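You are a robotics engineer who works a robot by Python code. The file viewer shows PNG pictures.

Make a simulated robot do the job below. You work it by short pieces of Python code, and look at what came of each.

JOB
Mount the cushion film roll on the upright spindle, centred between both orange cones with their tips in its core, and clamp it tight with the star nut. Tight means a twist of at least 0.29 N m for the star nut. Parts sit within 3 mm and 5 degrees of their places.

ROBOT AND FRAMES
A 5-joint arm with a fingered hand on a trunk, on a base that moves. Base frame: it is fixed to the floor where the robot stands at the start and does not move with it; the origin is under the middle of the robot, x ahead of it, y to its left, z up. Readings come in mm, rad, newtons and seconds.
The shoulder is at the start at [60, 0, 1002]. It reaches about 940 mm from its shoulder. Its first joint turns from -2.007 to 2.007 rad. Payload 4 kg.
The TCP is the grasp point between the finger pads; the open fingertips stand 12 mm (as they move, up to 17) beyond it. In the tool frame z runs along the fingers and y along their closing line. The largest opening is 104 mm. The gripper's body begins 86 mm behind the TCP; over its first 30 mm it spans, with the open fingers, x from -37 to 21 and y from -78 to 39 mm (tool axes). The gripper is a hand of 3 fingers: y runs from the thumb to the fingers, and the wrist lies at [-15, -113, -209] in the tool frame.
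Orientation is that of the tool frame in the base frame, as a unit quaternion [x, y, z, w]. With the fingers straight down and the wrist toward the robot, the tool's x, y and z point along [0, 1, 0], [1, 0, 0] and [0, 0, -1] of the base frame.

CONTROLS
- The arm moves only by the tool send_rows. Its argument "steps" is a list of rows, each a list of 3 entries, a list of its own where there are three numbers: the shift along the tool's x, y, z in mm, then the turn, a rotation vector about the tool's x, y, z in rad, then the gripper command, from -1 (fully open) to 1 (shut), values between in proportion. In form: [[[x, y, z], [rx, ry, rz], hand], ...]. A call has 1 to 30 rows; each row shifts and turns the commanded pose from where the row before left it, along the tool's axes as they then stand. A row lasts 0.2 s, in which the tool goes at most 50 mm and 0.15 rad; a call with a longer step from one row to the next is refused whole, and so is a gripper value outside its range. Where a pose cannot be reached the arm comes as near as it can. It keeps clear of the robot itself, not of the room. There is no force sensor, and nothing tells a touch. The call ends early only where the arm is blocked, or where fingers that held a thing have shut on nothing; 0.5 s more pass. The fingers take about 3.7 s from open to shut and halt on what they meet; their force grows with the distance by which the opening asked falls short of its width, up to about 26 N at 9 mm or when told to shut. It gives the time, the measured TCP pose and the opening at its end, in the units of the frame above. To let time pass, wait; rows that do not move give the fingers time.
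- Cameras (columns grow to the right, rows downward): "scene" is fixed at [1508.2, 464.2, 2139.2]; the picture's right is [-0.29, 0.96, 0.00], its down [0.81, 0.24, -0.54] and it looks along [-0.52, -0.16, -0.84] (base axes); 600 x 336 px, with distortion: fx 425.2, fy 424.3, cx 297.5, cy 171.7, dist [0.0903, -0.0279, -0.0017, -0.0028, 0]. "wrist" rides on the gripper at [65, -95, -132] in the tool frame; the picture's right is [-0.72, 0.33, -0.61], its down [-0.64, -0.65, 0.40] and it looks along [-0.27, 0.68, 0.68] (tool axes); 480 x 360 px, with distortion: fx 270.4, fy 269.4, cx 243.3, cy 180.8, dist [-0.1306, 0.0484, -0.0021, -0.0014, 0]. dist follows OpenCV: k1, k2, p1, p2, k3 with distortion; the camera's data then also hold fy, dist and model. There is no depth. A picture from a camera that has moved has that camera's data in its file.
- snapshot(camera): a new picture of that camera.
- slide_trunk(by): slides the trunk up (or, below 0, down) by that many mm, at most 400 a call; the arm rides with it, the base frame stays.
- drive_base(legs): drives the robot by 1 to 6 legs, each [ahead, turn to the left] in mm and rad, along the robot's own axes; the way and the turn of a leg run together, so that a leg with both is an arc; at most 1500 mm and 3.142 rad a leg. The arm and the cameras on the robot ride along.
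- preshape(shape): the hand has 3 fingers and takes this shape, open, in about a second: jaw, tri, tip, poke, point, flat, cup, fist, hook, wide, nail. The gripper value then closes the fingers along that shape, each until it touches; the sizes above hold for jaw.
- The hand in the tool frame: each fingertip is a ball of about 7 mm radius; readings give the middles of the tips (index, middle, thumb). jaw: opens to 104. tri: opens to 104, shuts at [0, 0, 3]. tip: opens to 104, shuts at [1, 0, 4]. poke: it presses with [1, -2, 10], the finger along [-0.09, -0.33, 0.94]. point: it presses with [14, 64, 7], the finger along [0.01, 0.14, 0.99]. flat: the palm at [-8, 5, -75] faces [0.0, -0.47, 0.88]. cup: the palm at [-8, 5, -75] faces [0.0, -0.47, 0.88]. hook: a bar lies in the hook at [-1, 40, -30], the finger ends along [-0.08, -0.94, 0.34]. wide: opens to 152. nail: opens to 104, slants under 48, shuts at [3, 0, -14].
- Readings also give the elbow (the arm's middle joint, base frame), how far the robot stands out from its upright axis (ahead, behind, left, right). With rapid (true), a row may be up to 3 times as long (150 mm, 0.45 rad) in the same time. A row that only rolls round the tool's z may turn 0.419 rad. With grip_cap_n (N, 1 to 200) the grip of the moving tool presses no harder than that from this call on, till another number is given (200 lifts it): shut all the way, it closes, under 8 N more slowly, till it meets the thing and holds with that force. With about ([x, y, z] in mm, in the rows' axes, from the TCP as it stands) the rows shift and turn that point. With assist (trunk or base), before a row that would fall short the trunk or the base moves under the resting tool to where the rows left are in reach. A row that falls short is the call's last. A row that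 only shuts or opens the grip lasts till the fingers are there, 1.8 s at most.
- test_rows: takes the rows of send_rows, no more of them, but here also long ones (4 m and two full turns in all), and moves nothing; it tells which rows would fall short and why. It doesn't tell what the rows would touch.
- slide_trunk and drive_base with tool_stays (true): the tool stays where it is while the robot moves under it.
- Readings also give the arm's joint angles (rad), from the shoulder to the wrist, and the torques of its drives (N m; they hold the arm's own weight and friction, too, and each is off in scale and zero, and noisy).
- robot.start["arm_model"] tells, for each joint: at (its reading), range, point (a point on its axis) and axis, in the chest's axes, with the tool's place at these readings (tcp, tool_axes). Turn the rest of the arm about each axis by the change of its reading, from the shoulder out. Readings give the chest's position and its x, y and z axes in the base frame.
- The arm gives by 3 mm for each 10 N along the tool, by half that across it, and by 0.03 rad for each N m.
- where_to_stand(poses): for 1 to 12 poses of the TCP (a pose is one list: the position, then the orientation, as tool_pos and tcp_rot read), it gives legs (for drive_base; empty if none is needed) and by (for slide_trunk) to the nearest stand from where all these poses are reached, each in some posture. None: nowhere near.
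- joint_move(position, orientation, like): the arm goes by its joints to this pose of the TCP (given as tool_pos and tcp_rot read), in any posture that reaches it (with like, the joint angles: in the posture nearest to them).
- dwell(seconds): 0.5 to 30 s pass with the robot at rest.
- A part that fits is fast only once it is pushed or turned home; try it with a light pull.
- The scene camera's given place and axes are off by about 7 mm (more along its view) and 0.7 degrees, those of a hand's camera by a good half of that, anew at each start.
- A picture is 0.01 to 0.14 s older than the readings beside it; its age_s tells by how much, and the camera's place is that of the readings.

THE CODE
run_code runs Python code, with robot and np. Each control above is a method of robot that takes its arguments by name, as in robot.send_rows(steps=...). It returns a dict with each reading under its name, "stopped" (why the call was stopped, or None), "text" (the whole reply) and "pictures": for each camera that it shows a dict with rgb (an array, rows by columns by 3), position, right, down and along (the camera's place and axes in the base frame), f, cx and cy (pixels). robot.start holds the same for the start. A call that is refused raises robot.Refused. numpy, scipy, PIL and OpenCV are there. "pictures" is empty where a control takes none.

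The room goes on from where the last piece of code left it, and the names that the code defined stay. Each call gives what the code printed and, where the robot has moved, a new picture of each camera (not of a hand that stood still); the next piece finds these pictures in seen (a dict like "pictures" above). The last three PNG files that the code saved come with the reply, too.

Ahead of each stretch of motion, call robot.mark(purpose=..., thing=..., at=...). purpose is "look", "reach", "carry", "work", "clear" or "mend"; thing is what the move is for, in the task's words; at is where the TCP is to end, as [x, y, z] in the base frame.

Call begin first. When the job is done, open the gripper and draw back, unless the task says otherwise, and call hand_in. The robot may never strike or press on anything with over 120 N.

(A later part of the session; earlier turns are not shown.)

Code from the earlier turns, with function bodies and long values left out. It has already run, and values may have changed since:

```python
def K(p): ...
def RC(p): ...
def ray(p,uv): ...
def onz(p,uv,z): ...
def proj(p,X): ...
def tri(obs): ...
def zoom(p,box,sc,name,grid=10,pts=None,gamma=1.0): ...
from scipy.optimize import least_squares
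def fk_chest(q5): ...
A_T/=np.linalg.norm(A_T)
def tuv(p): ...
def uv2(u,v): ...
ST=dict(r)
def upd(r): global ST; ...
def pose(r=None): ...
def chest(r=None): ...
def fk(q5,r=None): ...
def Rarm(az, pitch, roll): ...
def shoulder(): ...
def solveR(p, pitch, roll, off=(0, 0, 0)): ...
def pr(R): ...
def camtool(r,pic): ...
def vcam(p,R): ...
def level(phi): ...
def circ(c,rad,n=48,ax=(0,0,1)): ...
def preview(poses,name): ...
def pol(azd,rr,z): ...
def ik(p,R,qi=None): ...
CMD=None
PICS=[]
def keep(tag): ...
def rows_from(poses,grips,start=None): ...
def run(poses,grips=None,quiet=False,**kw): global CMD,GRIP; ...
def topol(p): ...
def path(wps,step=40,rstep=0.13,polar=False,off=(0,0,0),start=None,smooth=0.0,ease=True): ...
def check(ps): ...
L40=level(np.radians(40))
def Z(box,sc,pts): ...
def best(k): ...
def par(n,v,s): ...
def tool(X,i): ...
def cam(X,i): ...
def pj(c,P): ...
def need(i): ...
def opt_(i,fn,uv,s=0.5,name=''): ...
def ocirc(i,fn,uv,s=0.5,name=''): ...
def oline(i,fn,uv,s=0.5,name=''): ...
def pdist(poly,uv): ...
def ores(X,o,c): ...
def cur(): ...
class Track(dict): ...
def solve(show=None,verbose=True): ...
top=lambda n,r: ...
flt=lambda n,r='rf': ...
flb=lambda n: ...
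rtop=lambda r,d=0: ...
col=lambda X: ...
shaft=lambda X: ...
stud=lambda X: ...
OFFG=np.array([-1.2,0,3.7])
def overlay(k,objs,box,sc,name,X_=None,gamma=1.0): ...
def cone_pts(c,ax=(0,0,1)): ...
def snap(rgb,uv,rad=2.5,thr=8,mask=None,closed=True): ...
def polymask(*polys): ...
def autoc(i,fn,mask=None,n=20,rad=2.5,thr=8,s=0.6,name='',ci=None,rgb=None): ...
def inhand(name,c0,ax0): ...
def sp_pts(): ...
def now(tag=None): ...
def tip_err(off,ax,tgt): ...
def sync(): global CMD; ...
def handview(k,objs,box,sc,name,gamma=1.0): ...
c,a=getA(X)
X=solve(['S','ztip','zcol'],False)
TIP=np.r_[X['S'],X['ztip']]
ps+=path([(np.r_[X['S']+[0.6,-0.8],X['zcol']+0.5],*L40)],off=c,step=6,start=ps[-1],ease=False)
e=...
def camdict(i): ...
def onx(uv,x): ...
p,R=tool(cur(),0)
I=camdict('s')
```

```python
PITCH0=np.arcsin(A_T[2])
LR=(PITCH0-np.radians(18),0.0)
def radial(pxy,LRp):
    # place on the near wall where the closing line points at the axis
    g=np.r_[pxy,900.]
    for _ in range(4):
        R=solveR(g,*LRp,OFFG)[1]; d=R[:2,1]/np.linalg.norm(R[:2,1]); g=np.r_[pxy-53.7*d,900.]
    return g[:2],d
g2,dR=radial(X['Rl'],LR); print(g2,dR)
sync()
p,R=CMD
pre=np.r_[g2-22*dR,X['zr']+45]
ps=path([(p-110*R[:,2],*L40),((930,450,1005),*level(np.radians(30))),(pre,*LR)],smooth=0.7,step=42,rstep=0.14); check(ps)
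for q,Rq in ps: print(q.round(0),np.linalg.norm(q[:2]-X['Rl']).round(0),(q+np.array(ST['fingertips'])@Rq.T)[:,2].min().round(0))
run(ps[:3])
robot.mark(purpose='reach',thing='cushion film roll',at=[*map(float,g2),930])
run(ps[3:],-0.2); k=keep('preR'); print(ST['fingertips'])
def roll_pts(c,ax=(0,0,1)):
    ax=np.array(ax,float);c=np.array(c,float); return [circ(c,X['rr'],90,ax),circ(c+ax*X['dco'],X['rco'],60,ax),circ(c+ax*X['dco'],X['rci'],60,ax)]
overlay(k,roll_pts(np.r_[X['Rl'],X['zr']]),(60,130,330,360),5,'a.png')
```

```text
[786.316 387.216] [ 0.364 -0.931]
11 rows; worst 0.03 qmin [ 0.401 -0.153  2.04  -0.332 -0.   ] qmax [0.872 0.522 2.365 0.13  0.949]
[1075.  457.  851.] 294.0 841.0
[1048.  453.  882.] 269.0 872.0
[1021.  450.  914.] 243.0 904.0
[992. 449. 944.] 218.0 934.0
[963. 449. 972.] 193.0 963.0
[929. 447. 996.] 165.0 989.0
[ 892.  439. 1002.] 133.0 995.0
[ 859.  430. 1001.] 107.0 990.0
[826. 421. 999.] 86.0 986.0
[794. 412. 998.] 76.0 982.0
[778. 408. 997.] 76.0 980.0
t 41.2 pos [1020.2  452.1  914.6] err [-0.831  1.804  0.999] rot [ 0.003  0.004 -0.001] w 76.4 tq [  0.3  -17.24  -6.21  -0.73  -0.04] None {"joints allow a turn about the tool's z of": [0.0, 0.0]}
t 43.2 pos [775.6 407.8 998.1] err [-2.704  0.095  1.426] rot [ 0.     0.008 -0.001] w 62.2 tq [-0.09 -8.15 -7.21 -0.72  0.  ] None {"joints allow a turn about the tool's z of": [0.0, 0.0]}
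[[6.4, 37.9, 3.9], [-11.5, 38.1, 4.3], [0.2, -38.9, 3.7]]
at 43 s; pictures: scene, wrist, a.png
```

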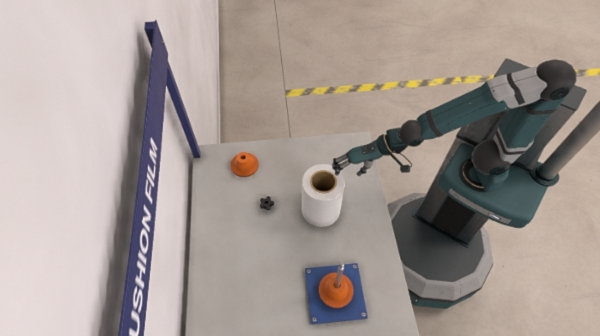

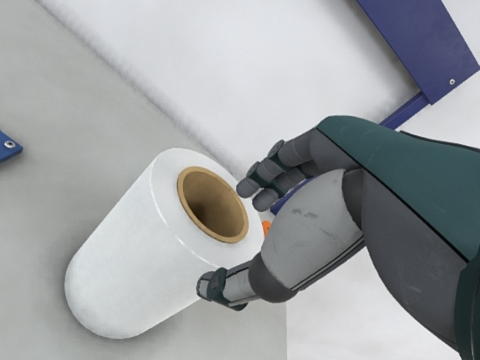

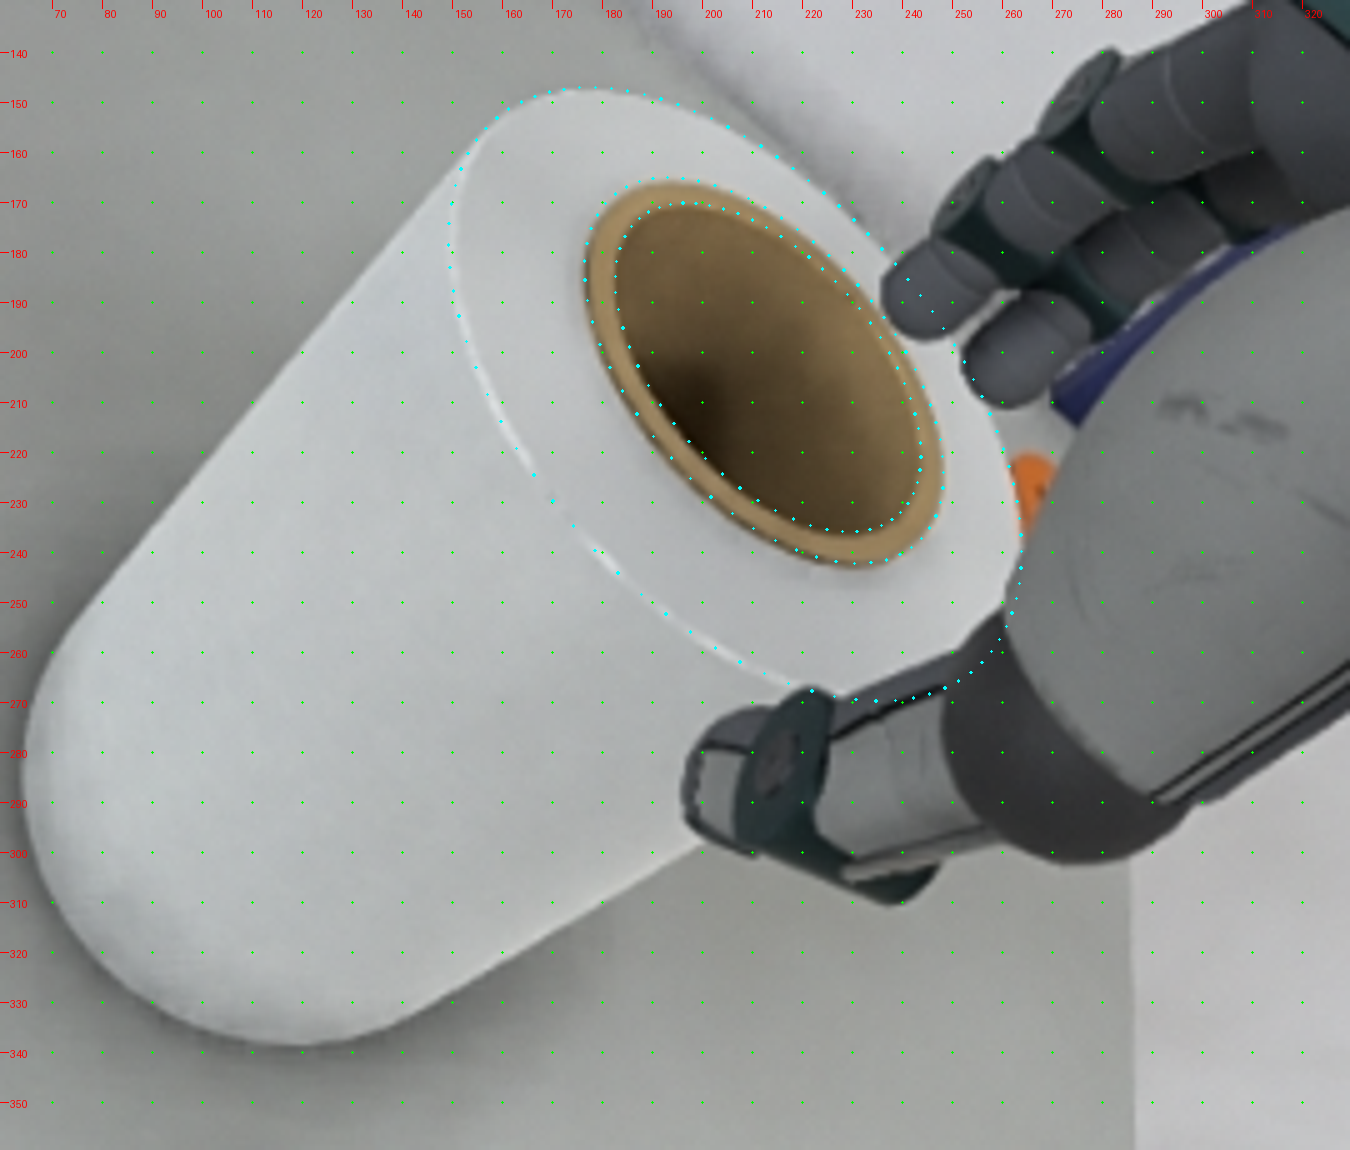

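```python
iR=len(PICS)-1
HM3=polymask([(195,290),(200,272),(222,265),(258,250),(263,220),(250,205),(235,190),(245,170),(280,135),(325,115),(480,148),(480,360),(460,360),(390,300),(365,245),(280,304),(238,312)])
autoc(iR,rtop('rci',1),HM3,n=20,rad=2);autoc(iR,rtop('rco',1),polymask([(170,180),(240,170),(250,200),(250,250),(170,250)]),n=24,rad=2)
b=(60,130)
ocirc(iR,rtop('rr'),Z(b,5,[(500,115),(590,87),(700,115),(800,175),(1020,520),(500,420),(610,565)]),0.6,'Rt')
ocirc(iR,lambda X:(np.r_[X['Rl'],X['zt']+X['dco']],X['rr']),Z(b,5,[(22,770),(60,905),(160,1008),(300,1046)]),0.6,'Rb')
oline(iR,lambda X:(np.r_[X['Rl'],850],X['rr']),Z(b,5,[(400,235),(250,412),(100,590),(450,993),(650,875)]),0.6,'Rs')
opt_('t',lambda X:[6.4,37.9,3.9],Z(b,5,[(927,294)]),0.7,'idx');opt_('t',lambda X:[-11.5,38.1,4.3],Z(b,5,[(1006,363)]),0.7,'mid')
X=solve(['he','Rl','zr','rr','rci','rco','dco','zt','S','ztip','zcol'],False)
g2,dR=radial(X['Rl'],LR); gR=np.r_[g2,X['zr']+X['dco']-27]
sync()
ps=path([(np.r_[g2-4*dR,X['zr']+14],*LR),(gR,*LR)],off=OFFG,smooth=0.4,step=22); check(ps)
run(ps); k=keep('atR'); p,R=best(k); print(p+R@OFFG-gR, p+np.array(ST['fingertips'])@R.T-np.r_[X['Rl'],X['zr']])
```

```text
he [0.0005, -2.7674, -1.7905, 0.0029, 0.0044, 0.0052] +- [0.393 0.765 0.887 0.001 0.002 0.001]
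zt [751.0625] +- [1.304]
S [1088.361, 459.4945] +- [0.651 0.939]
ztip [1032.4429] +- [1.032]
zcol [782.7424] +- [1.759]
Rl [805.7129, 336.8365] +- [0.439 1.218]
zr [951.5306] +- [0.956]
rr [69.6025] +- [0.247]
rco [44.3185] +- [0.217]
rci [37.9502] +- [0.176]
dco [1.7667] +- [0.262]
cost 85.98392490350564
5 rows; worst 0.01 qmin [ 0.87  -0.132  2.359 -0.252  0.   ] qmax [ 0.873  0.049  2.385 -0.049  0.   ]
t 44.6 pos [785.6 387.5 928.3] err [-1.28  -0.859 -1.516] rot [ 0.002  0.006 -0.003] w 62.1 tq [ -0.38 -12.4   -6.29  -0.64   0.09] None {"joints allow a turn about the tool's z of": [0.0, 0.0]}
[-0.854 -0.857 -1.488] [[ -0.138  18.266 -15.345]
 [-16.702  11.471 -15.599]
 [-32.579  84.161 -38.627]]
at 45 s; pictures: scene, wrist
```

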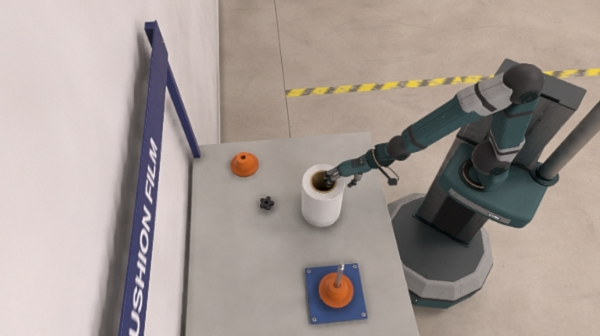

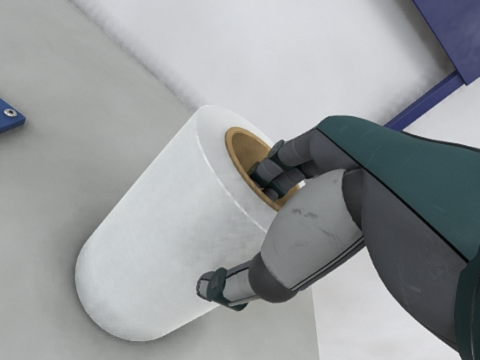

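```python
run([CMD],1.0); k=keep('gripR'); print(ST['fingertips'])
full=lambda c,ax=(0,0,1): roll_pts(c,ax)+[circ(np.array(c)-np.array(ax)*(X['zr']-X['zt']-X['dco']),X['rr'],90,ax)]
overlay(k,full(np.r_[X['Rl'],X['zr']]),(60,90,330,360),4,'a.png')
p,R=best(k); cR=R.T@(np.r_[X['Rl'],X['zr']]-p); aR=R[2].copy()
if 22<ST['grip_width']<42:
    robot.mark(purpose='carry',thing='cushion film roll',at=[1046,492,968])
    ps=path([(CMD[0]+[0,0,25],*LR)],step=10); run(ps); k=keep('liftR'); print(ST['fingertips'])
    handview(k,full(cR,aR),(60,90,330,360),4,'b.png')
```

```text
t 46.7 pos [785.9 386.6 927.8] err [-0.98  -1.759 -2.016] rot [0.005 0.005 0.002] w 26.7 tq [  0.2  -12.09  -5.47  -0.38  -0.01] None {"joints allow a turn about the tool's z of": [0.0, 0.0]}
[[6.3, 20.1, 3.7], [-11.2, 22.0, 4.5], [1.2, -21.8, 2.9]]
t 48.4 pos [788.4 387.3 953. ] err [ 1.52  -1.059 -1.816] rot [0.011 0.005 0.004] w 26.3 tq [  0.37 -24.15 -15.46  -3.98   0.42] None {"joints allow a turn about the tool's z of": [0.0, 0.0]}
[[4.1, 20.5, 3.8], [-9.7, 20.7, 5.5], [-0.1, -24.1, 1.9]]
at 48 s; pictures: scene, wrist, a.png, b.png
```

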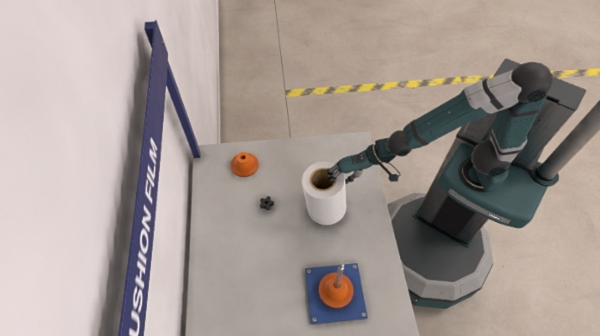

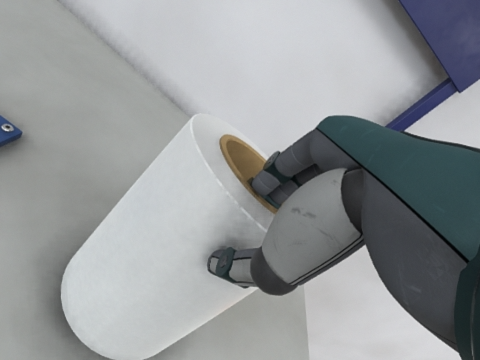

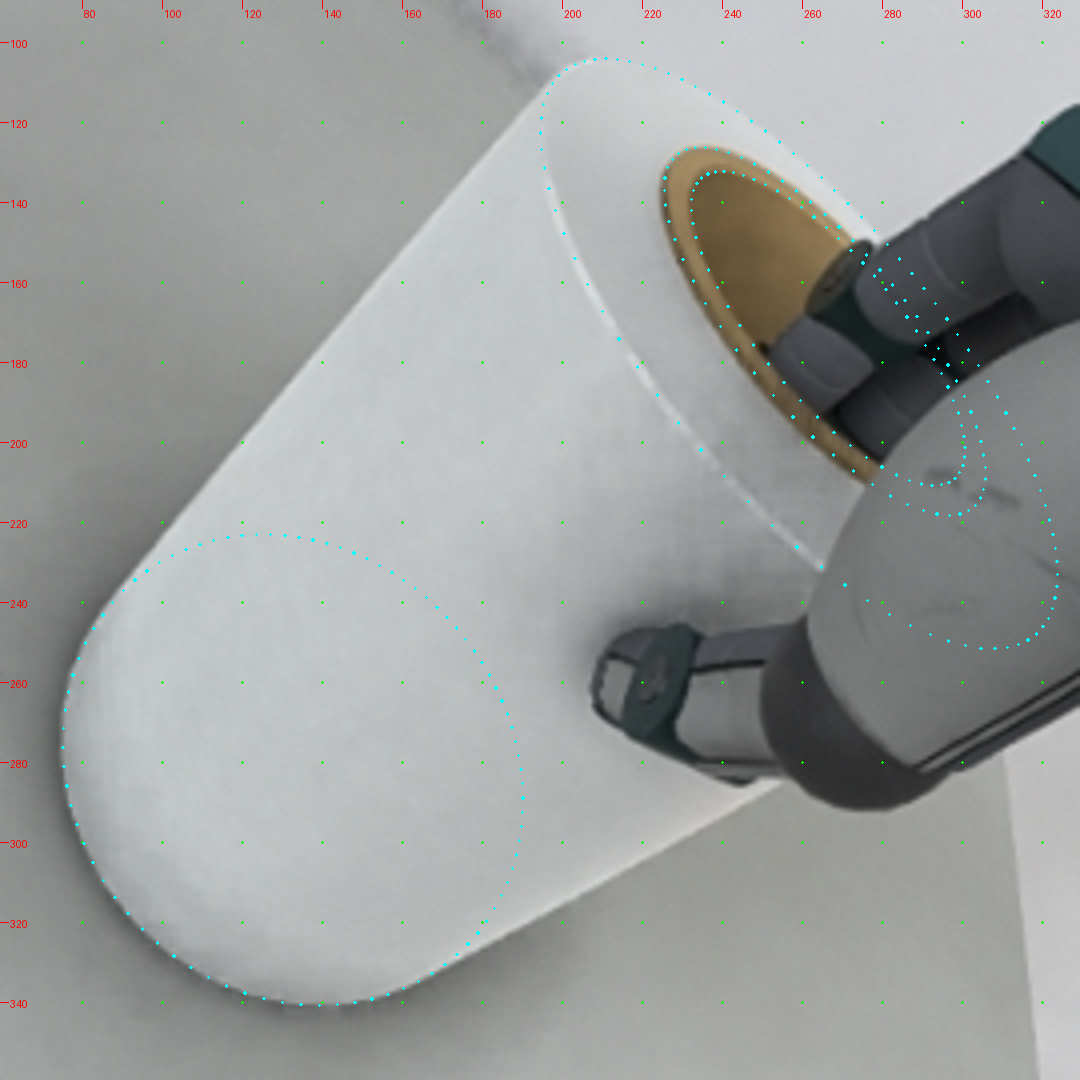

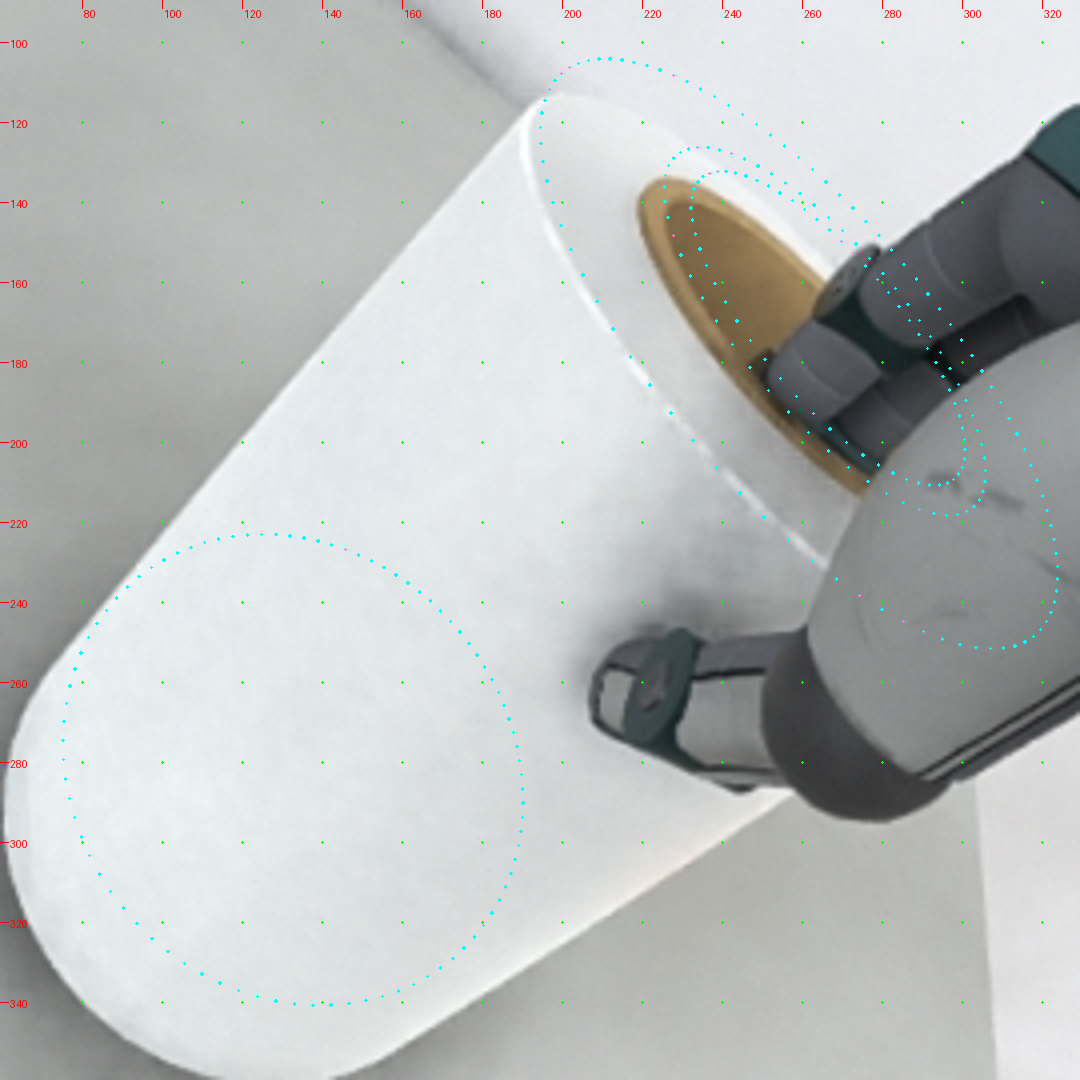

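```python
def fitbody(obs,c0,a0,prior=(30,0.5)):
    # obs: (camera, kind, height along the axis, radius, pixels)
    a0=np.array(a0,float);a0/=np.linalg.norm(a0); e1=np.cross(a0,[0.1,1,0.]);e1/=np.linalg.norm(e1);e2=np.cross(a0,e1)
    def un(v): a=a0+v[3]*e1+v[4]*e2; return np.array(c0)+v[:3],a/np.linalg.norm(a)
    def f(v):
        c,a=un(v); return np.concatenate([ores(None,(kd,None,lambda _:(c+a*h,r,a),uv),cm) for cm,kd,h,r,uv in obs if len(uv)]+[v[:3]/prior[0],v[3:]/prior[1]])
    s=least_squares(f,np.zeros(5),loss='soft_l1',f_scale=0.7,x_scale=[1,1,1,.01,.01]); c,a=un(s.x)
    print('rms',np.sqrt(np.mean(s.fun**2)).round(2),'n',len(s.fun)-5,'sd',0.5*np.sqrt(np.diag(np.linalg.inv(s.jac.T@s.jac)))); return c,a
ct=cam(X,'t'); b=(60,90); LEN=X['zr']-X['zt']-X['dco']
obs=[(ct,'c',0,X['rr'],Z(b,4,[(560,93),(620,110),(523,150),(560,255),(640,378),(730,483),(810,553)])),
(ct,'c',X['dco'],X['rco'],Z(b,4,[(668,177),(730,202),(800,255)])),
(ct,'c',X['dco'],X['rci'],Z(b,4,[(667,220),(687,199),(740,222),(697,295),(750,370)])),
(ct,'c',-LEN,X['rr'],Z(b,4,[(4,800),(30,930),(100,1020),(180,1068),(350,1073)])),
(ct,'l',0,X['rr'],Z(b,4,[(480,170),(300,378),(100,608),(450,1015),(600,920),(760,817)]))]
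cR2,aR2=fitbody(obs,cR,aR)
k=PICS[-1]; p,R=best(k)
def rollstate(k,c,a):
    p,R=best(k); A=R@a; bot=p+R@(c-a*(LEN+X['dco'])); d=R[:2,1]/np.linalg.norm(R[:2,1])
    print('top',p+R@c,'bottom',bot,'tilt fwd,left',np.degrees([A[:2]@d,A[:2]@[-d[1],d[0]]]),'lowest',circ(p+R@(c-a*LEN),X['rr'],72,A)[:,2].min())
    for t in k['st']['fingertips']: e=np.array(t)-c; print('  tip depth',(e@a).round(1),'rad',np.linalg.norm(e-(e@a)*a).round(1))
rollstate(PICS[-2],cR,aR);rollstate(k,cR2,aR2)
handview(k,full(cR2,aR2),(40,90,330,360),4,'a.png')
k2=keep('liftR2'); handview(k2,full(cR2,aR2),(40,90,330,360),4,'b.png')
zoom(k2['s'],(285,145,375,240),10,'c.png',10,np.vstack([pj(cam(X,'s'),p+o[::2]@R.T) for o in full(cR2,aR2)]))
```

```text
rms 0.37 n 26 sd [0.212 0.344 0.413 0.002 0.002]
top [805.713 336.836 951.531] bottom [805.713 336.836 751.063] tilt fwd,left [ 0. -0.] lowest 752.8292574254274
  tip depth -20.8 rad 33.8
  tip depth -20.9 rad 32.9
  tip depth -32.7 rad 73.3
top [807.808 336.878 968.641] bottom [800.65  357.746 769.39 ] tilt fwd,left [ 6.299 -0.292] lowest 763.4918078963374
  tip depth -16.6 rad 32.0
  tip depth -17.9 rad 32.3
  tip depth -32.7 rad 73.3
at 48 s; pictures: a.png, b.png, c.png
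```

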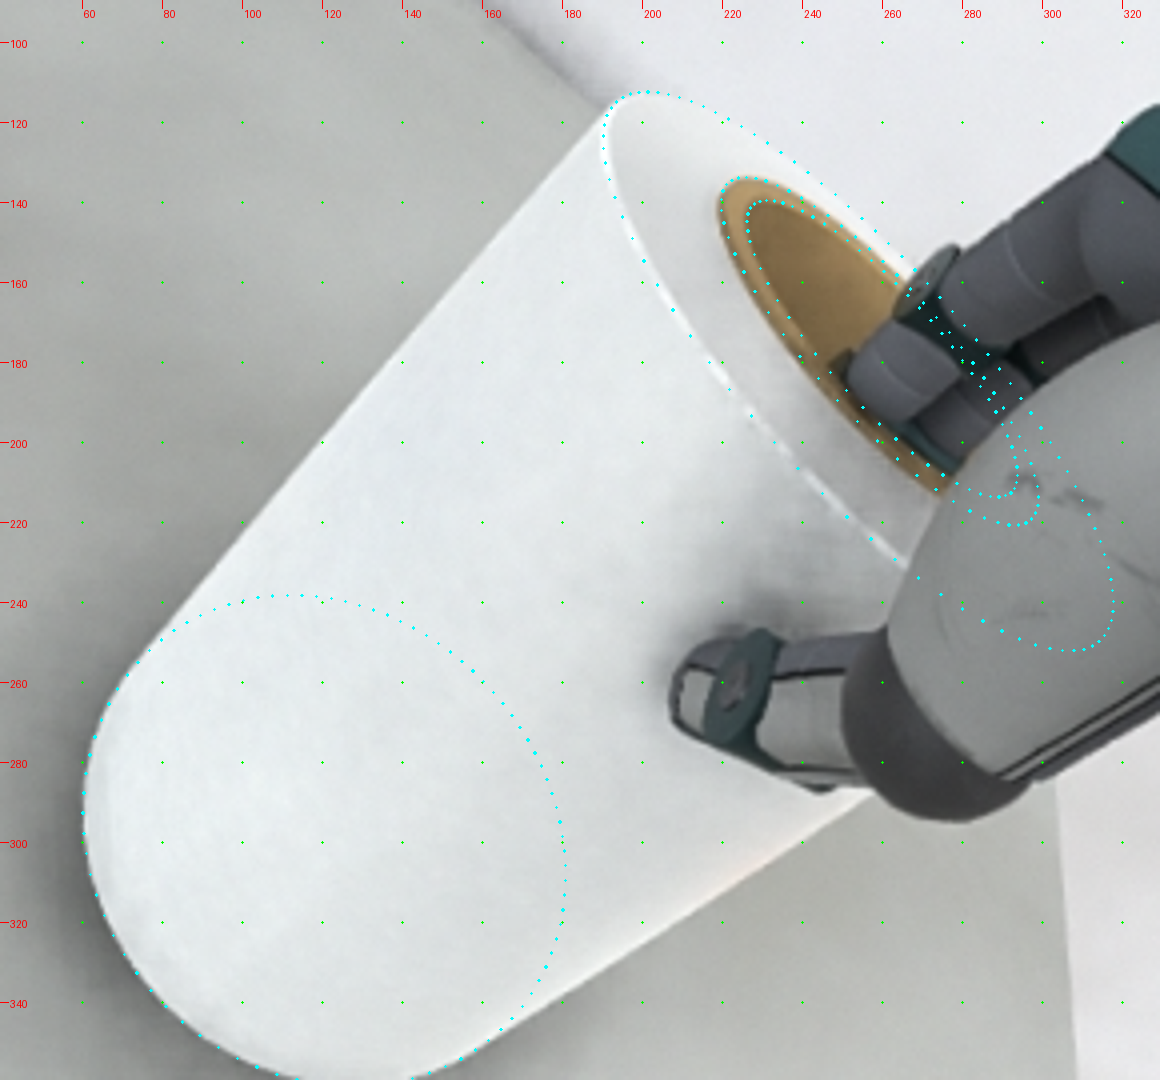

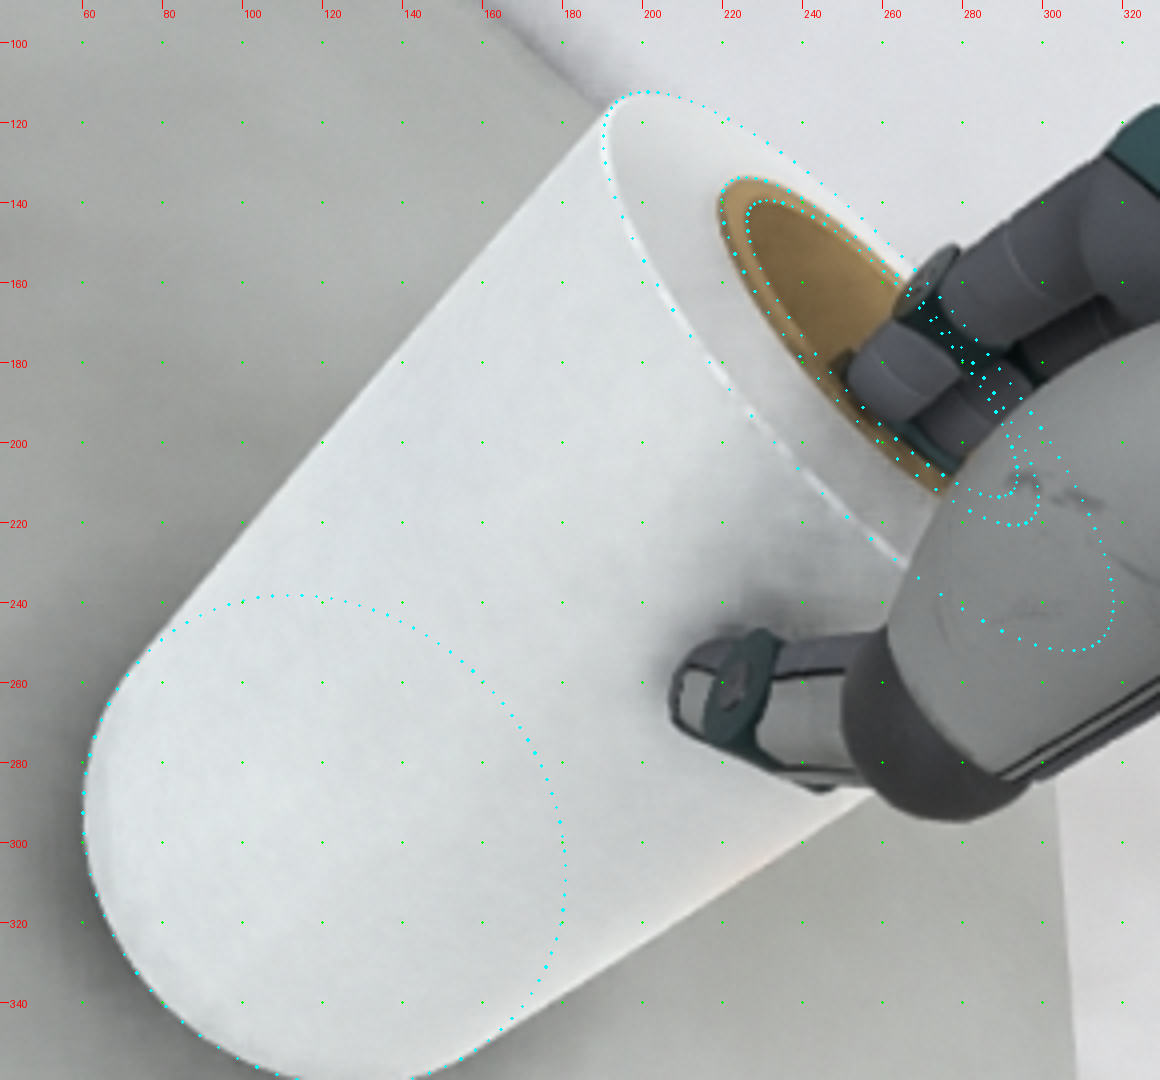

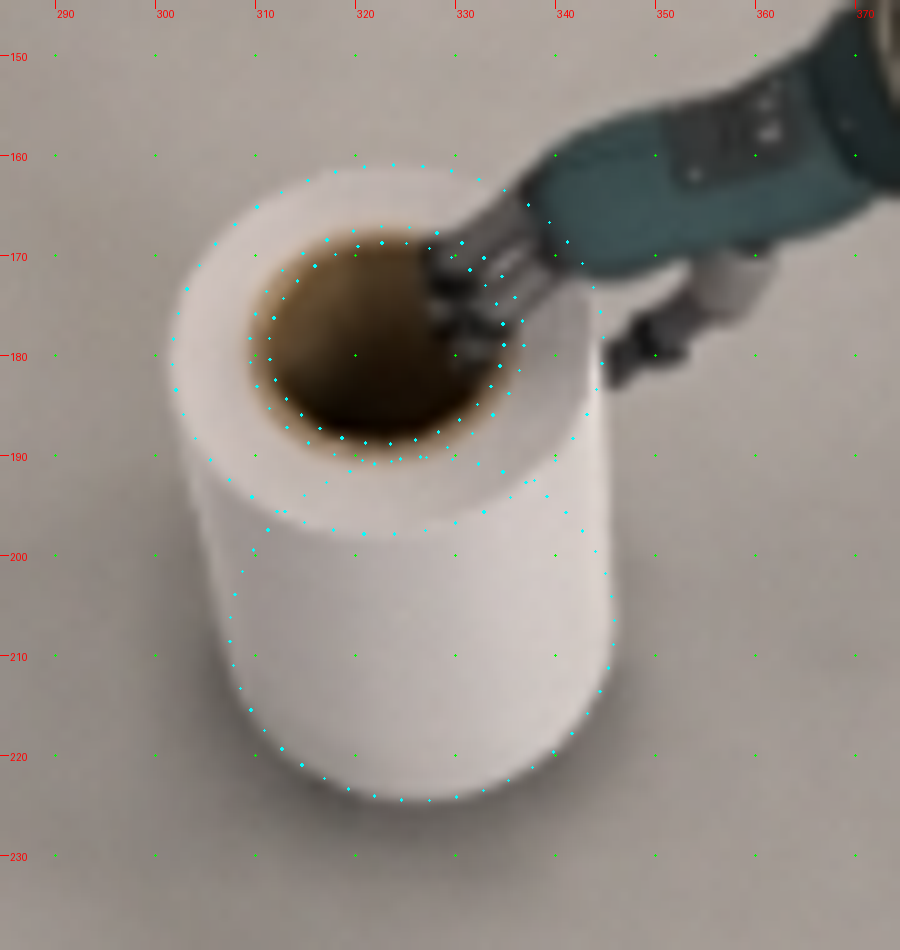

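```python
HM4=polymask([(205,265),(210,248),(230,243),(260,245),(275,212),(250,195),(245,175),(280,135),(325,115),(480,148),(480,360),(460,360),(390,300),(365,245),(280,298),(240,290)])
def trackroll(k,c,a,rads=(5,2.5)):
    rgb=k['w']['rgb']; ct=cam(cur(),'t')
    for rad in rads:
        obs=[]
        v=ct[0]-c; v-=a*(v@a); D=np.linalg.norm(v); v/=D; w=np.cross(a,v); al=np.arccos(X['rr']/D)
        for sg in (1,-1):
            P=c+X['rr']*(np.cos(al)*v+sg*np.sin(al)*w)-np.outer(np.linspace(8,LEN-8,14),a)
            obs.append((ct,'l',0,X['rr'],snap(rgb,pj(ct,P),rad,8,HM4,False)))
        t=np.linspace(-al,al,16); P=c-a*LEN+X['rr']*(np.outer(np.cos(t),v)+np.outer(np.sin(t),w)); obs.append((ct,'c',-LEN,X['rr'],snap(rgb,pj(ct,P),rad,8,HM4,False)))
        t=np.linspace(1.5,2*np.pi-1.5,24); P=c+a*X['dco']+X['rco']*(np.outer(np.cos(t),v)+np.outer(np.sin(t),w)); obs.append((ct,'c',X['dco'],X['rco'],snap(rgb,pj(ct,P),rad,15,HM4,False)))
        t=np.linspace(-1.2,1.2,16); P=c+X['rco']*(np.outer(np.cos(t),v)+np.outer(np.sin(t),w)); obs.append((ct,'c',0,X['rco'],snap(rgb,pj(ct,P),rad,15,HM4,False)))
        c,a=fitbody(obs,c,a)
    rollstate(k,c,a); return c,a
cR2,aR2=trackroll(PICS[-1],cR2,aR2)
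upd(robot.dwell(seconds=2)); k=keep('liftR3'); print(ST['fingertips'],ST['joint torques'])
cR3,aR3=trackroll(k,cR2,aR2); print(cR3-cR2,aR3-aR2)
```

```text
rms 0.19 n 51 sd [0.167 0.397 0.357 0.001 0.003]
rms 0.18 n 52 sd [0.167 0.394 0.354 0.001 0.003]
top [808.093 336.197 968.805] bottom [800.851 357.956 769.653] tilt fwd,left [ 6.544 -0.363] lowest 763.4490755221675
  tip depth -17.0 rad 32.7
  tip depth -18.3 rad 32.9
  tip depth -33.3 rad 73.9
[[4.1, 20.5, 3.8], [-9.7, 20.7, 5.5], [-0.1, -24.1, 1.9]] [-0.36, -23.87, -0.08, -15.71, -0.06, -3.95, 0.38]
rms 0.19 n 52 sd [0.168 0.397 0.358 0.001 0.003]
rms 0.19 n 51 sd [0.168 0.395 0.356 0.001 0.003]
top [807.943 336.81  968.798] bottom [800.06  358.338 769.645] tilt fwd,left [ 6.55  -0.173] lowest 763.4442686125556
  tip depth -16.9 rad 32.7
  tip depth -18.3 rad 32.8
  tip depth -33.2 rad 73.9
[-0.066 -0.052  0.028] [ 0.004 -0.    -0.   ]
at 50 s; pictures: scene, wrist
```

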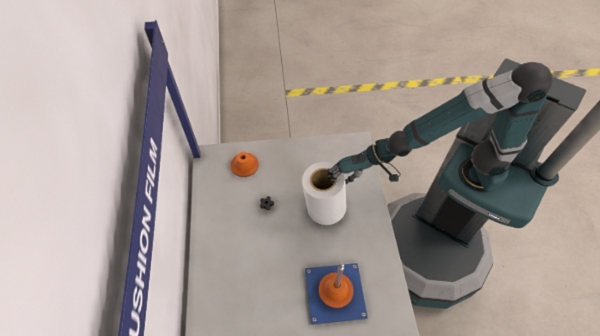

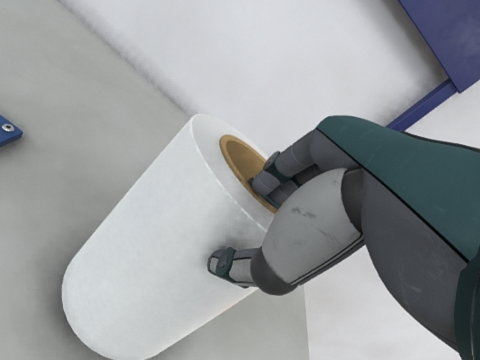

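```python
LR2=(LR[0]-np.radians(7),0.0)
ps=path([(CMD[0]+[0,0,10],*LR2)],step=10,rstep=0.025); run(ps); k=keep('levR'); print(ST['fingertips'])
cR3,aR3=trackroll(k,cR3,aR3,(9,5,2.5))
handview(k,full(cR3,aR3),(40,90,330,360),4,'a.png')
```

```text
t 52.5 pos [787.9 388.  963.7] err [ 1.02  -0.359 -1.116] rot [0.003 0.003 0.003] w 26.3 tq [ -0.19 -23.44 -15.68  -4.36   0.4 ] None {"joints allow a turn about the tool's z of": [0.0, 0.0]}
[[3.5, 19.7, 3.7], [-9.7, 20.7, 5.5], [-0.1, -24.1, 1.9]]
rms 0.25 n 50 sd [0.178 0.382 0.351 0.001 0.003]
rms 0.19 n 49 sd [0.175 0.38  0.346 0.001 0.003]
rms 0.2 n 49 sd [0.177 0.379 0.347 0.001 0.003]
top [807.146 339.027 983.385] bottom [804.184 343.306 782.985] tilt fwd,left [1.449 0.338] lowest 782.9450357711574
  tip depth -15.5 rad 33.1
  tip depth -16.7 rad 32.6
  tip depth -33.2 rad 73.0
at 52 s; pictures: scene, wrist, a.png
```

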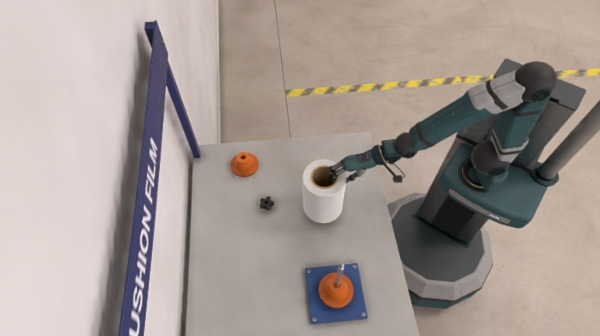

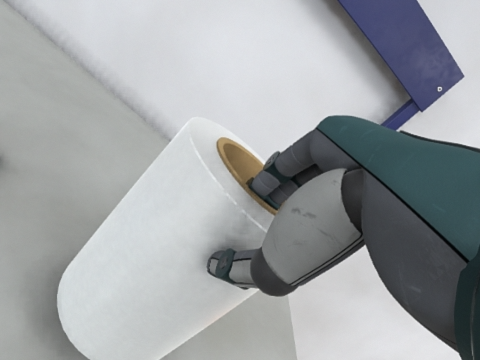

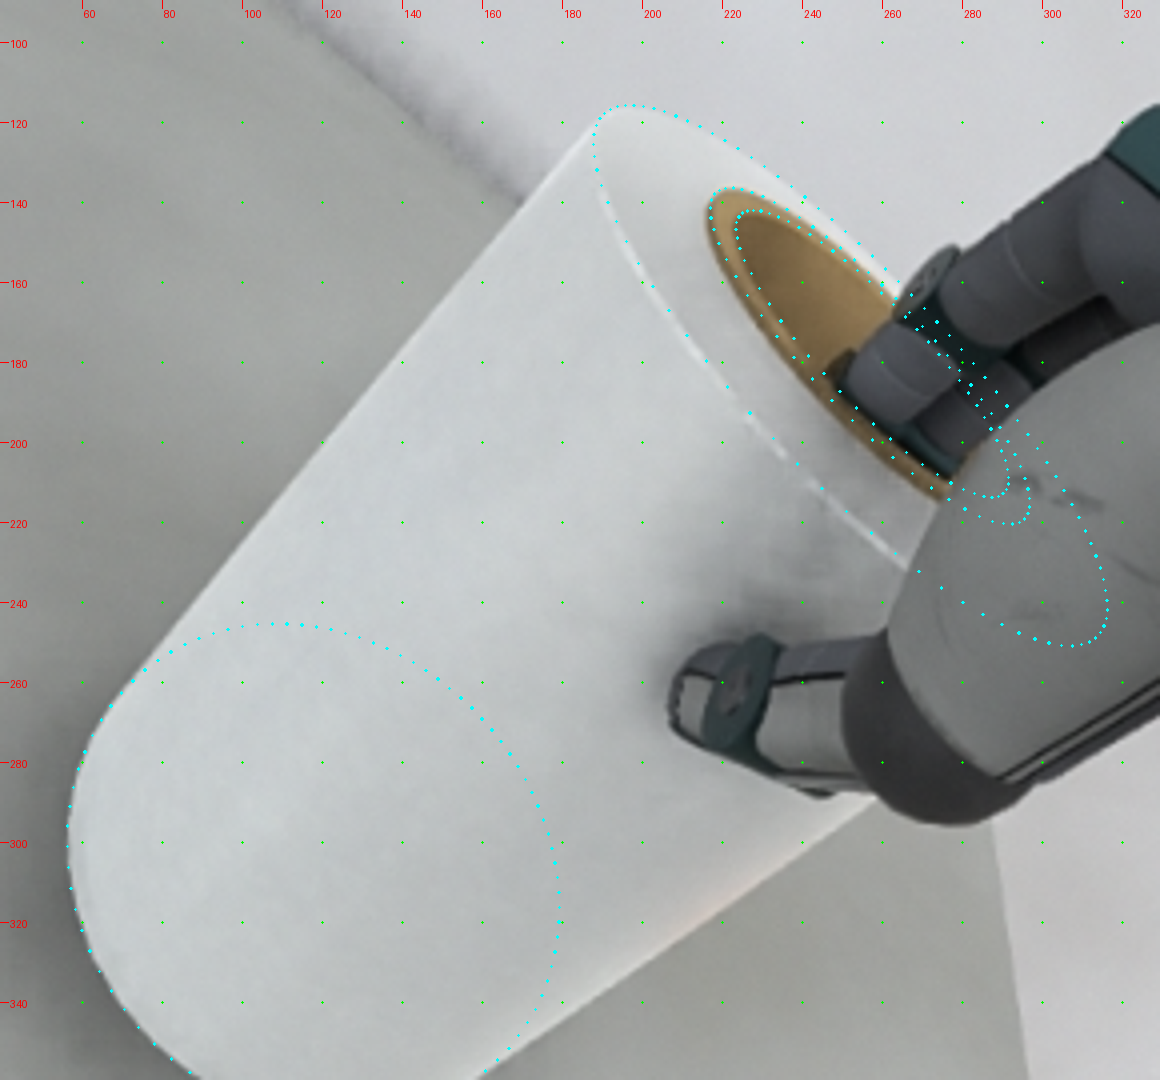

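```python
def gentle(wps,step=24,ramp=4,**kw):
    fine=path(wps,step=1.0,rstep=0.14/step,ease=False,**kw); N=len(fine)
    n=2
    while True:
        i=np.arange(n); w=np.minimum(1,np.minimum(i+.7,n-i-.3)/ramp)
        if w.sum()*step>=N: break
        n+=1
    idx=np.clip(np.round(np.cumsum(w)/w.sum()*N).astype(int)-1,0,N-1); return [fine[j] for j in idx]
bR=cR3-aR3*(LEN+X['dco'])
sync(); p,R=CMD; b0=p+R@bR
ps=gentle([(b0+[22,10,100],*LR2)],off=bR); run(ps); k=keep('upR'); print(ST['fingertips'])
cR4,aR4=trackroll(k,cR3,aR3)
if np.linalg.norm(cR4-cR3)<2:
    ps=gentle([((915,388,1068),*LR2),(np.r_[X['S'],1058],*LR2)],off=bR,smooth=25,step=26); check(ps)
    print([( (q+Rq@bR)[2].round(0),np.linalg.norm((q+Rq@bR)[:2]-X['S']).round(0)) for q,Rq in ps])
    run(ps); k=keep('overR'); print(ST['fingertips']); cR4,aR4=trackroll(k,cR4,aR4)
```

```text
t 54.4 pos [ 807.8  396.4 1063.1] err [-0.007 -0.839 -0.768] rot [0.001 0.001 0.002] w 26.3 tq [ -0.2  -21.04 -17.76  -4.36   0.44] None {"joints allow a turn about the tool's z of": [0.0, 0.0]}
[[3.5, 19.7, 3.7], [-9.7, 20.7, 5.5], [-0.5, -25.1, 2.6]]
rms 0.22 n 48 sd [0.186 0.39  0.364 0.001 0.003]
rms 0.21 n 48 sd [0.179 0.392 0.367 0.001 0.003]
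top [ 829.958  348.827 1082.704] bottom [827.458 353.702 882.311] tilt fwd,left [1.564 0.085] lowest 882.1745143241388
  tip depth -15.1 rad 33.0
  tip depth -16.2 rad 32.6
  tip depth -34.1 rad 73.4
18 rows; worst 0.12 qmin [ 0.346 -0.274  1.609  0.005 -0.   ] qmax [ 0.82  -0.041  2.273  0.513  0.   ]
[(np.float64(887.0), np.float64(281.0)), (np.float64(897.0), np.float64(276.0)), (np.float64(913.0), np.float64(267.0)), (np.float64(934.0), np.float64(257.0)), (np.float64(957.0), np.float64(244.0)), (np.float64(981.0), np.float64(232.0)), (np.float64(1004.0), np.float64(221.0)), (np.float64(1027.0), np.float64(208.0)), (np.float64(1048.0), np.float64(194.0)), (np.float64(1063.0), np.float64(171.0)), (np.float64(1065.0), np.float64(143.0)), (np.float64(1064.0), np.float64(116.0)), (np.float64(1063.0), np.float64(88.0)), (np.float64(1061.0), np.float64(60.0)), (np.float64(1060.0), np.float64(35.0)), (np.float64(1059.0), np.float64(16.0)), (np.float64(1058.0), np.float64(4.0)), (np.float64(1058.0), np.float64(0.0))]
t 58.9 pos [1052.4  490.9 1237. ] err [ 1.388  0.413 -1.644] rot [-0.     0.009  0.005] w 26.3 tq [  0.41 -28.08 -19.52  -4.32   0.36] None {"joints allow a turn about the tool's z of": [0.0, 0.0]}
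[[3.5, 19.7, 3.7], [-9.7, 20.7, 5.5], [-0.5, -25.1, 2.6]]
rms 0.27 n 48 sd [0.185 0.421 0.39  0.001 0.003]
rms 0.27 n 49 sd [0.181 0.41  0.378 0.001 0.003]
top [1093.995  457.835 1255.531] bottom [1086.114  461.921 1055.259] tilt fwd,left [2.492 0.475] lowest 1053.9425212304488
  tip depth -14.5 rad 33.1
  tip depth -15.7 rad 32.9
  tip depth -33.9 rad 73.4
at 59 s; pictures: scene, wrist
```

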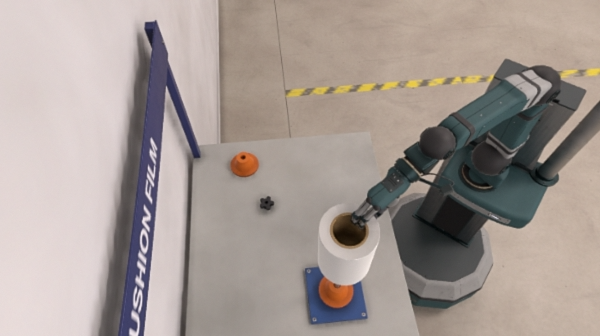

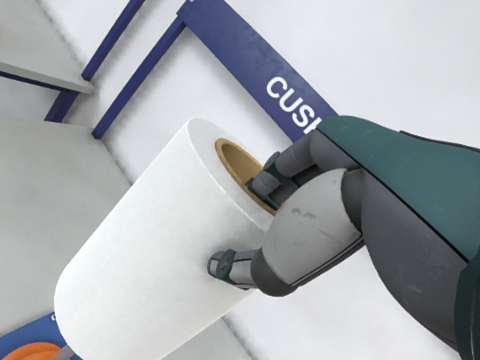

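```python
bR=cR4-aR4*(LEN+X['dco']); LR3=(LR2[0]-np.radians(2),0.0); sync()
ps=gentle([(np.r_[X['S'],1000],*LR2),(np.r_[X['S'],856],*LR3)],off=bR,step=26); check(ps); run(ps)
k=keep('lowR'); print(ST['fingertips']); cR4,aR4=trackroll(k,cR4,aR4); print(X['S'])
```

```text
12 rows; worst 0.02 qmin [ 0.345 -0.044  1.625 -0.142  0.   ] qmax [0.347 0.05  2.115 0.475 0.   ]
t 61.8 pos [1046.   492.8 1036.1] err [-1.717  0.801 -0.202] rot [ 0.007  0.012 -0.001] w 26.4 tq [  0.14 -28.41 -17.54  -4.46   0.43] None {"joints allow a turn about the tool's z of": [0.0, 0.0]}
[[3.5, 19.7, 3.7], [-9.7, 20.7, 5.5], [-0.5, -25.1, 2.6]]
rms 0.2 n 49 sd [0.187 0.38  0.35  0.001 0.003]
rms 0.2 n 48 sd [0.183 0.378 0.35  0.001 0.003]
top [1087.343  460.265 1056.508] bottom [1083.616  461.477  856.079] tilt fwd,left [1.048 0.396] lowest 856.484153329703
  tip depth -14.3 rad 32.9
  tip depth -15.5 rad 32.7
  tip depth -33.9 rad 73.1
[1088.361  459.495]
at 62 s; pictures: scene, wrist
```

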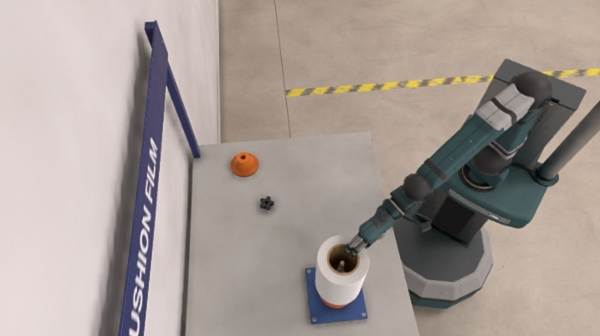

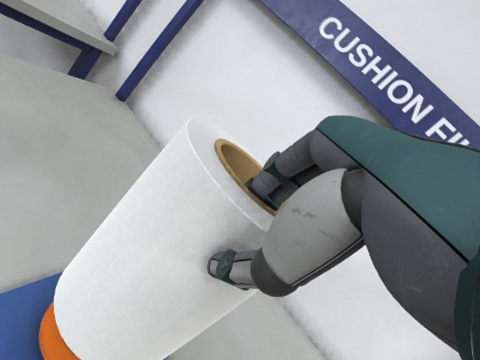

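```python
bR=cR4-aR4*(LEN+X['dco']); sync()
ps=gentle([(np.r_[X['S']+[-1,0.3],835],*LR3),(np.r_[X['S']+[-1,0.3],X['zcol']+X['hf']],*LR3)],off=bR,step=12); run(ps)
k=keep('seatR'); print(ST['fingertips']); cR5,aR5=trackroll(k,cR4,aR4,(7,4,2.5))
handview(k,full(cR5,aR5),(20,90,330,360),4,'a.png')
```

```text
t 64.1 pos [1046.4  492.4  972.1] err [-1.614  0.254  0.932] rot [0.002 0.001 0.001] w 26.4 tq [ -0.61 -26.16 -14.64  -3.77   0.31] None {"joints allow a turn about the tool's z of": [0.0, 0.0]}
[[3.5, 19.7, 3.7], [-9.7, 20.7, 5.5], [-0.5, -25.1, 2.6]]
rms 0.2 n 47 sd [0.181 0.382 0.353 0.001 0.003]
rms 0.19 n 48 sd [0.175 0.394 0.369 0.001 0.003]
rms 0.18 n 49 sd [0.175 0.38  0.349 0.001 0.003]
top [1088.222  459.788  992.466] bottom [1088.094  460.244  791.998] tilt fwd,left [ 0.11  -0.079] lowest 793.6005376606273
  tip depth -14.6 rad 32.9
  tip depth -15.7 rad 32.6
  tip depth -34.0 rad 73.2
at 64 s; pictures: scene, wrist, a.png
```

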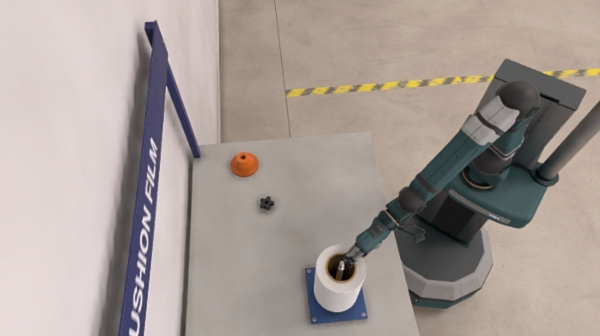

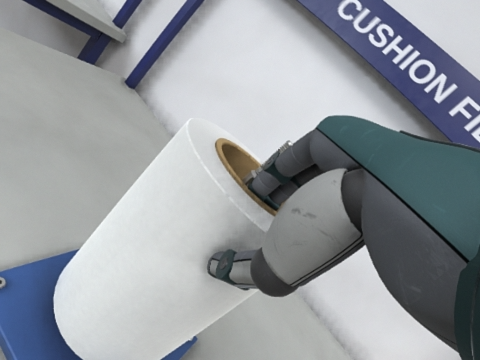

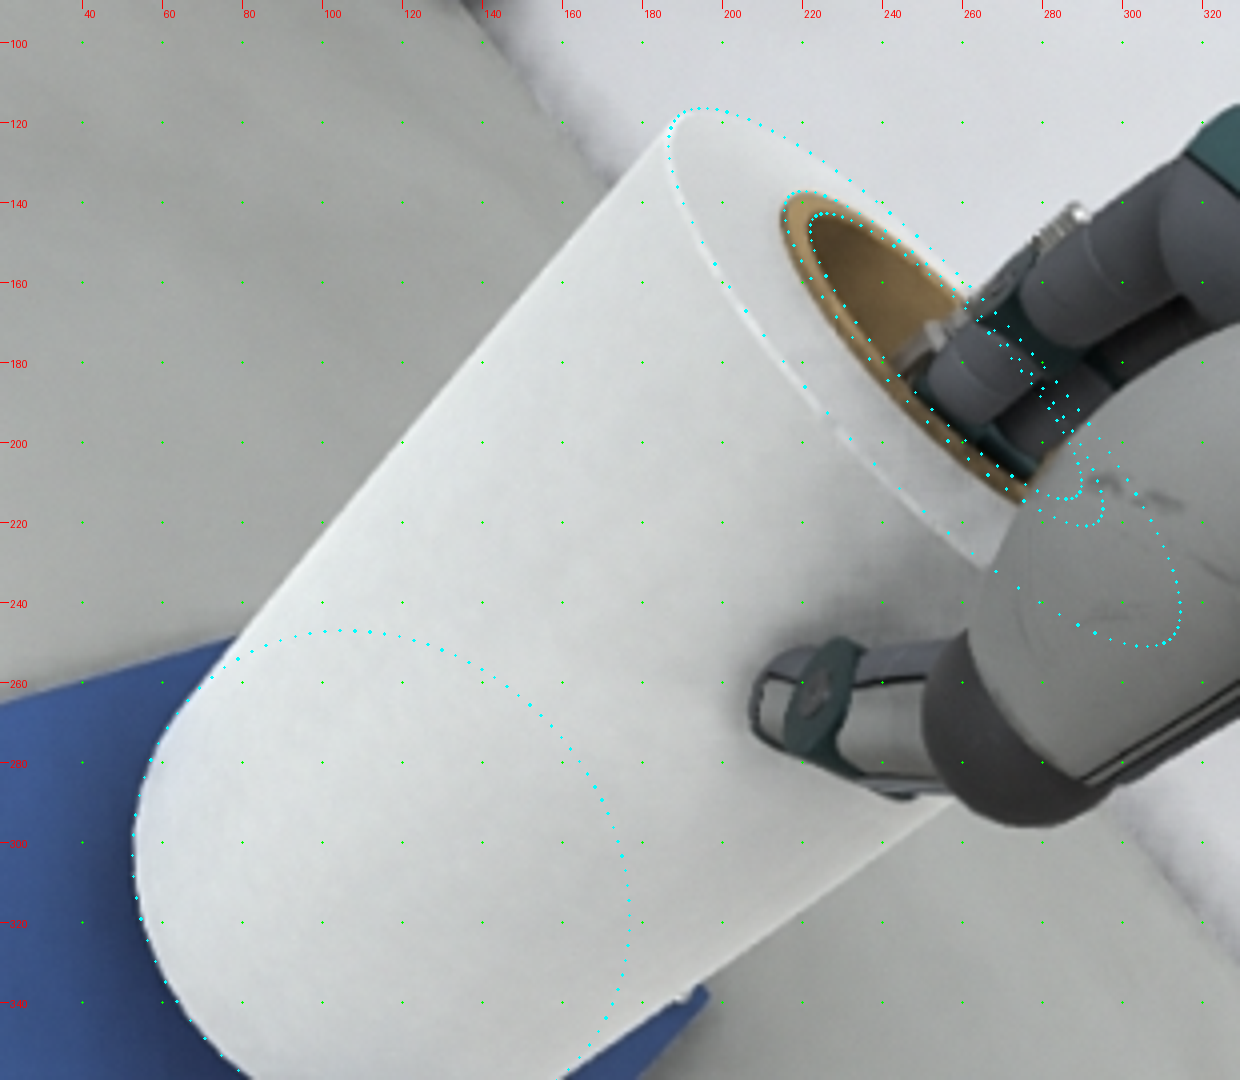

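```python
p,R=CMD; d=np.r_[R[:2,1]/np.linalg.norm(R[:2,1]),0]
q=solveR(p+[0,0,-2],*LR3)
run([q],1.0)
robot.mark(purpose='clear',thing='cushion film roll',at=(p-15*d+[0,0,60]).tolist())
run([q],0.15); k=keep('relR'); print(ST['fingertips']); cR6,aR6=trackroll(k,cR5,aR5,(7,4,2.5))
```

```text
t 64.5 pos [1046.3  492.3  971.9] err [-1.714  0.154  2.732] rot [-0.002  0.001 -0.003] w 26.4 tq [ -0.17 -23.47 -12.89  -3.38   0.27] None {"joints allow a turn about the tool's z of": [0.0, 0.0]}
t 66.6 pos [1048.5  491.8  968.2] err [ 0.486 -0.346 -0.968] rot [-0.002  0.001 -0.003] w 43.2 tq [ -0.64 -14.61  -6.96  -0.71   0.13] None {"joints allow a turn about the tool's z of": [0.0, 0.0]}
[[5.7, 29.8, 4.3], [-10.8, 30.0, 4.0], [0.2, -31.1, 3.0]]
rms 0.21 n 49 sd [0.178 0.389 0.359 0.001 0.003]
rms 0.21 n 47 sd [0.179 0.432 0.377 0.001 0.003]
rms 0.21 n 47 sd [0.181 0.432 0.375 0.001 0.003]
top [1089.487  459.235  992.163] bottom [1089.261  459.648  791.696] tilt fwd,left [ 0.124 -0.052] lowest 793.2992742066423
  tip depth -13.6 rad 23.7
  tip depth -13.2 rad 25.2
  tip depth -40.2 rad 77.7
at 67 s; pictures: scene, wrist
```

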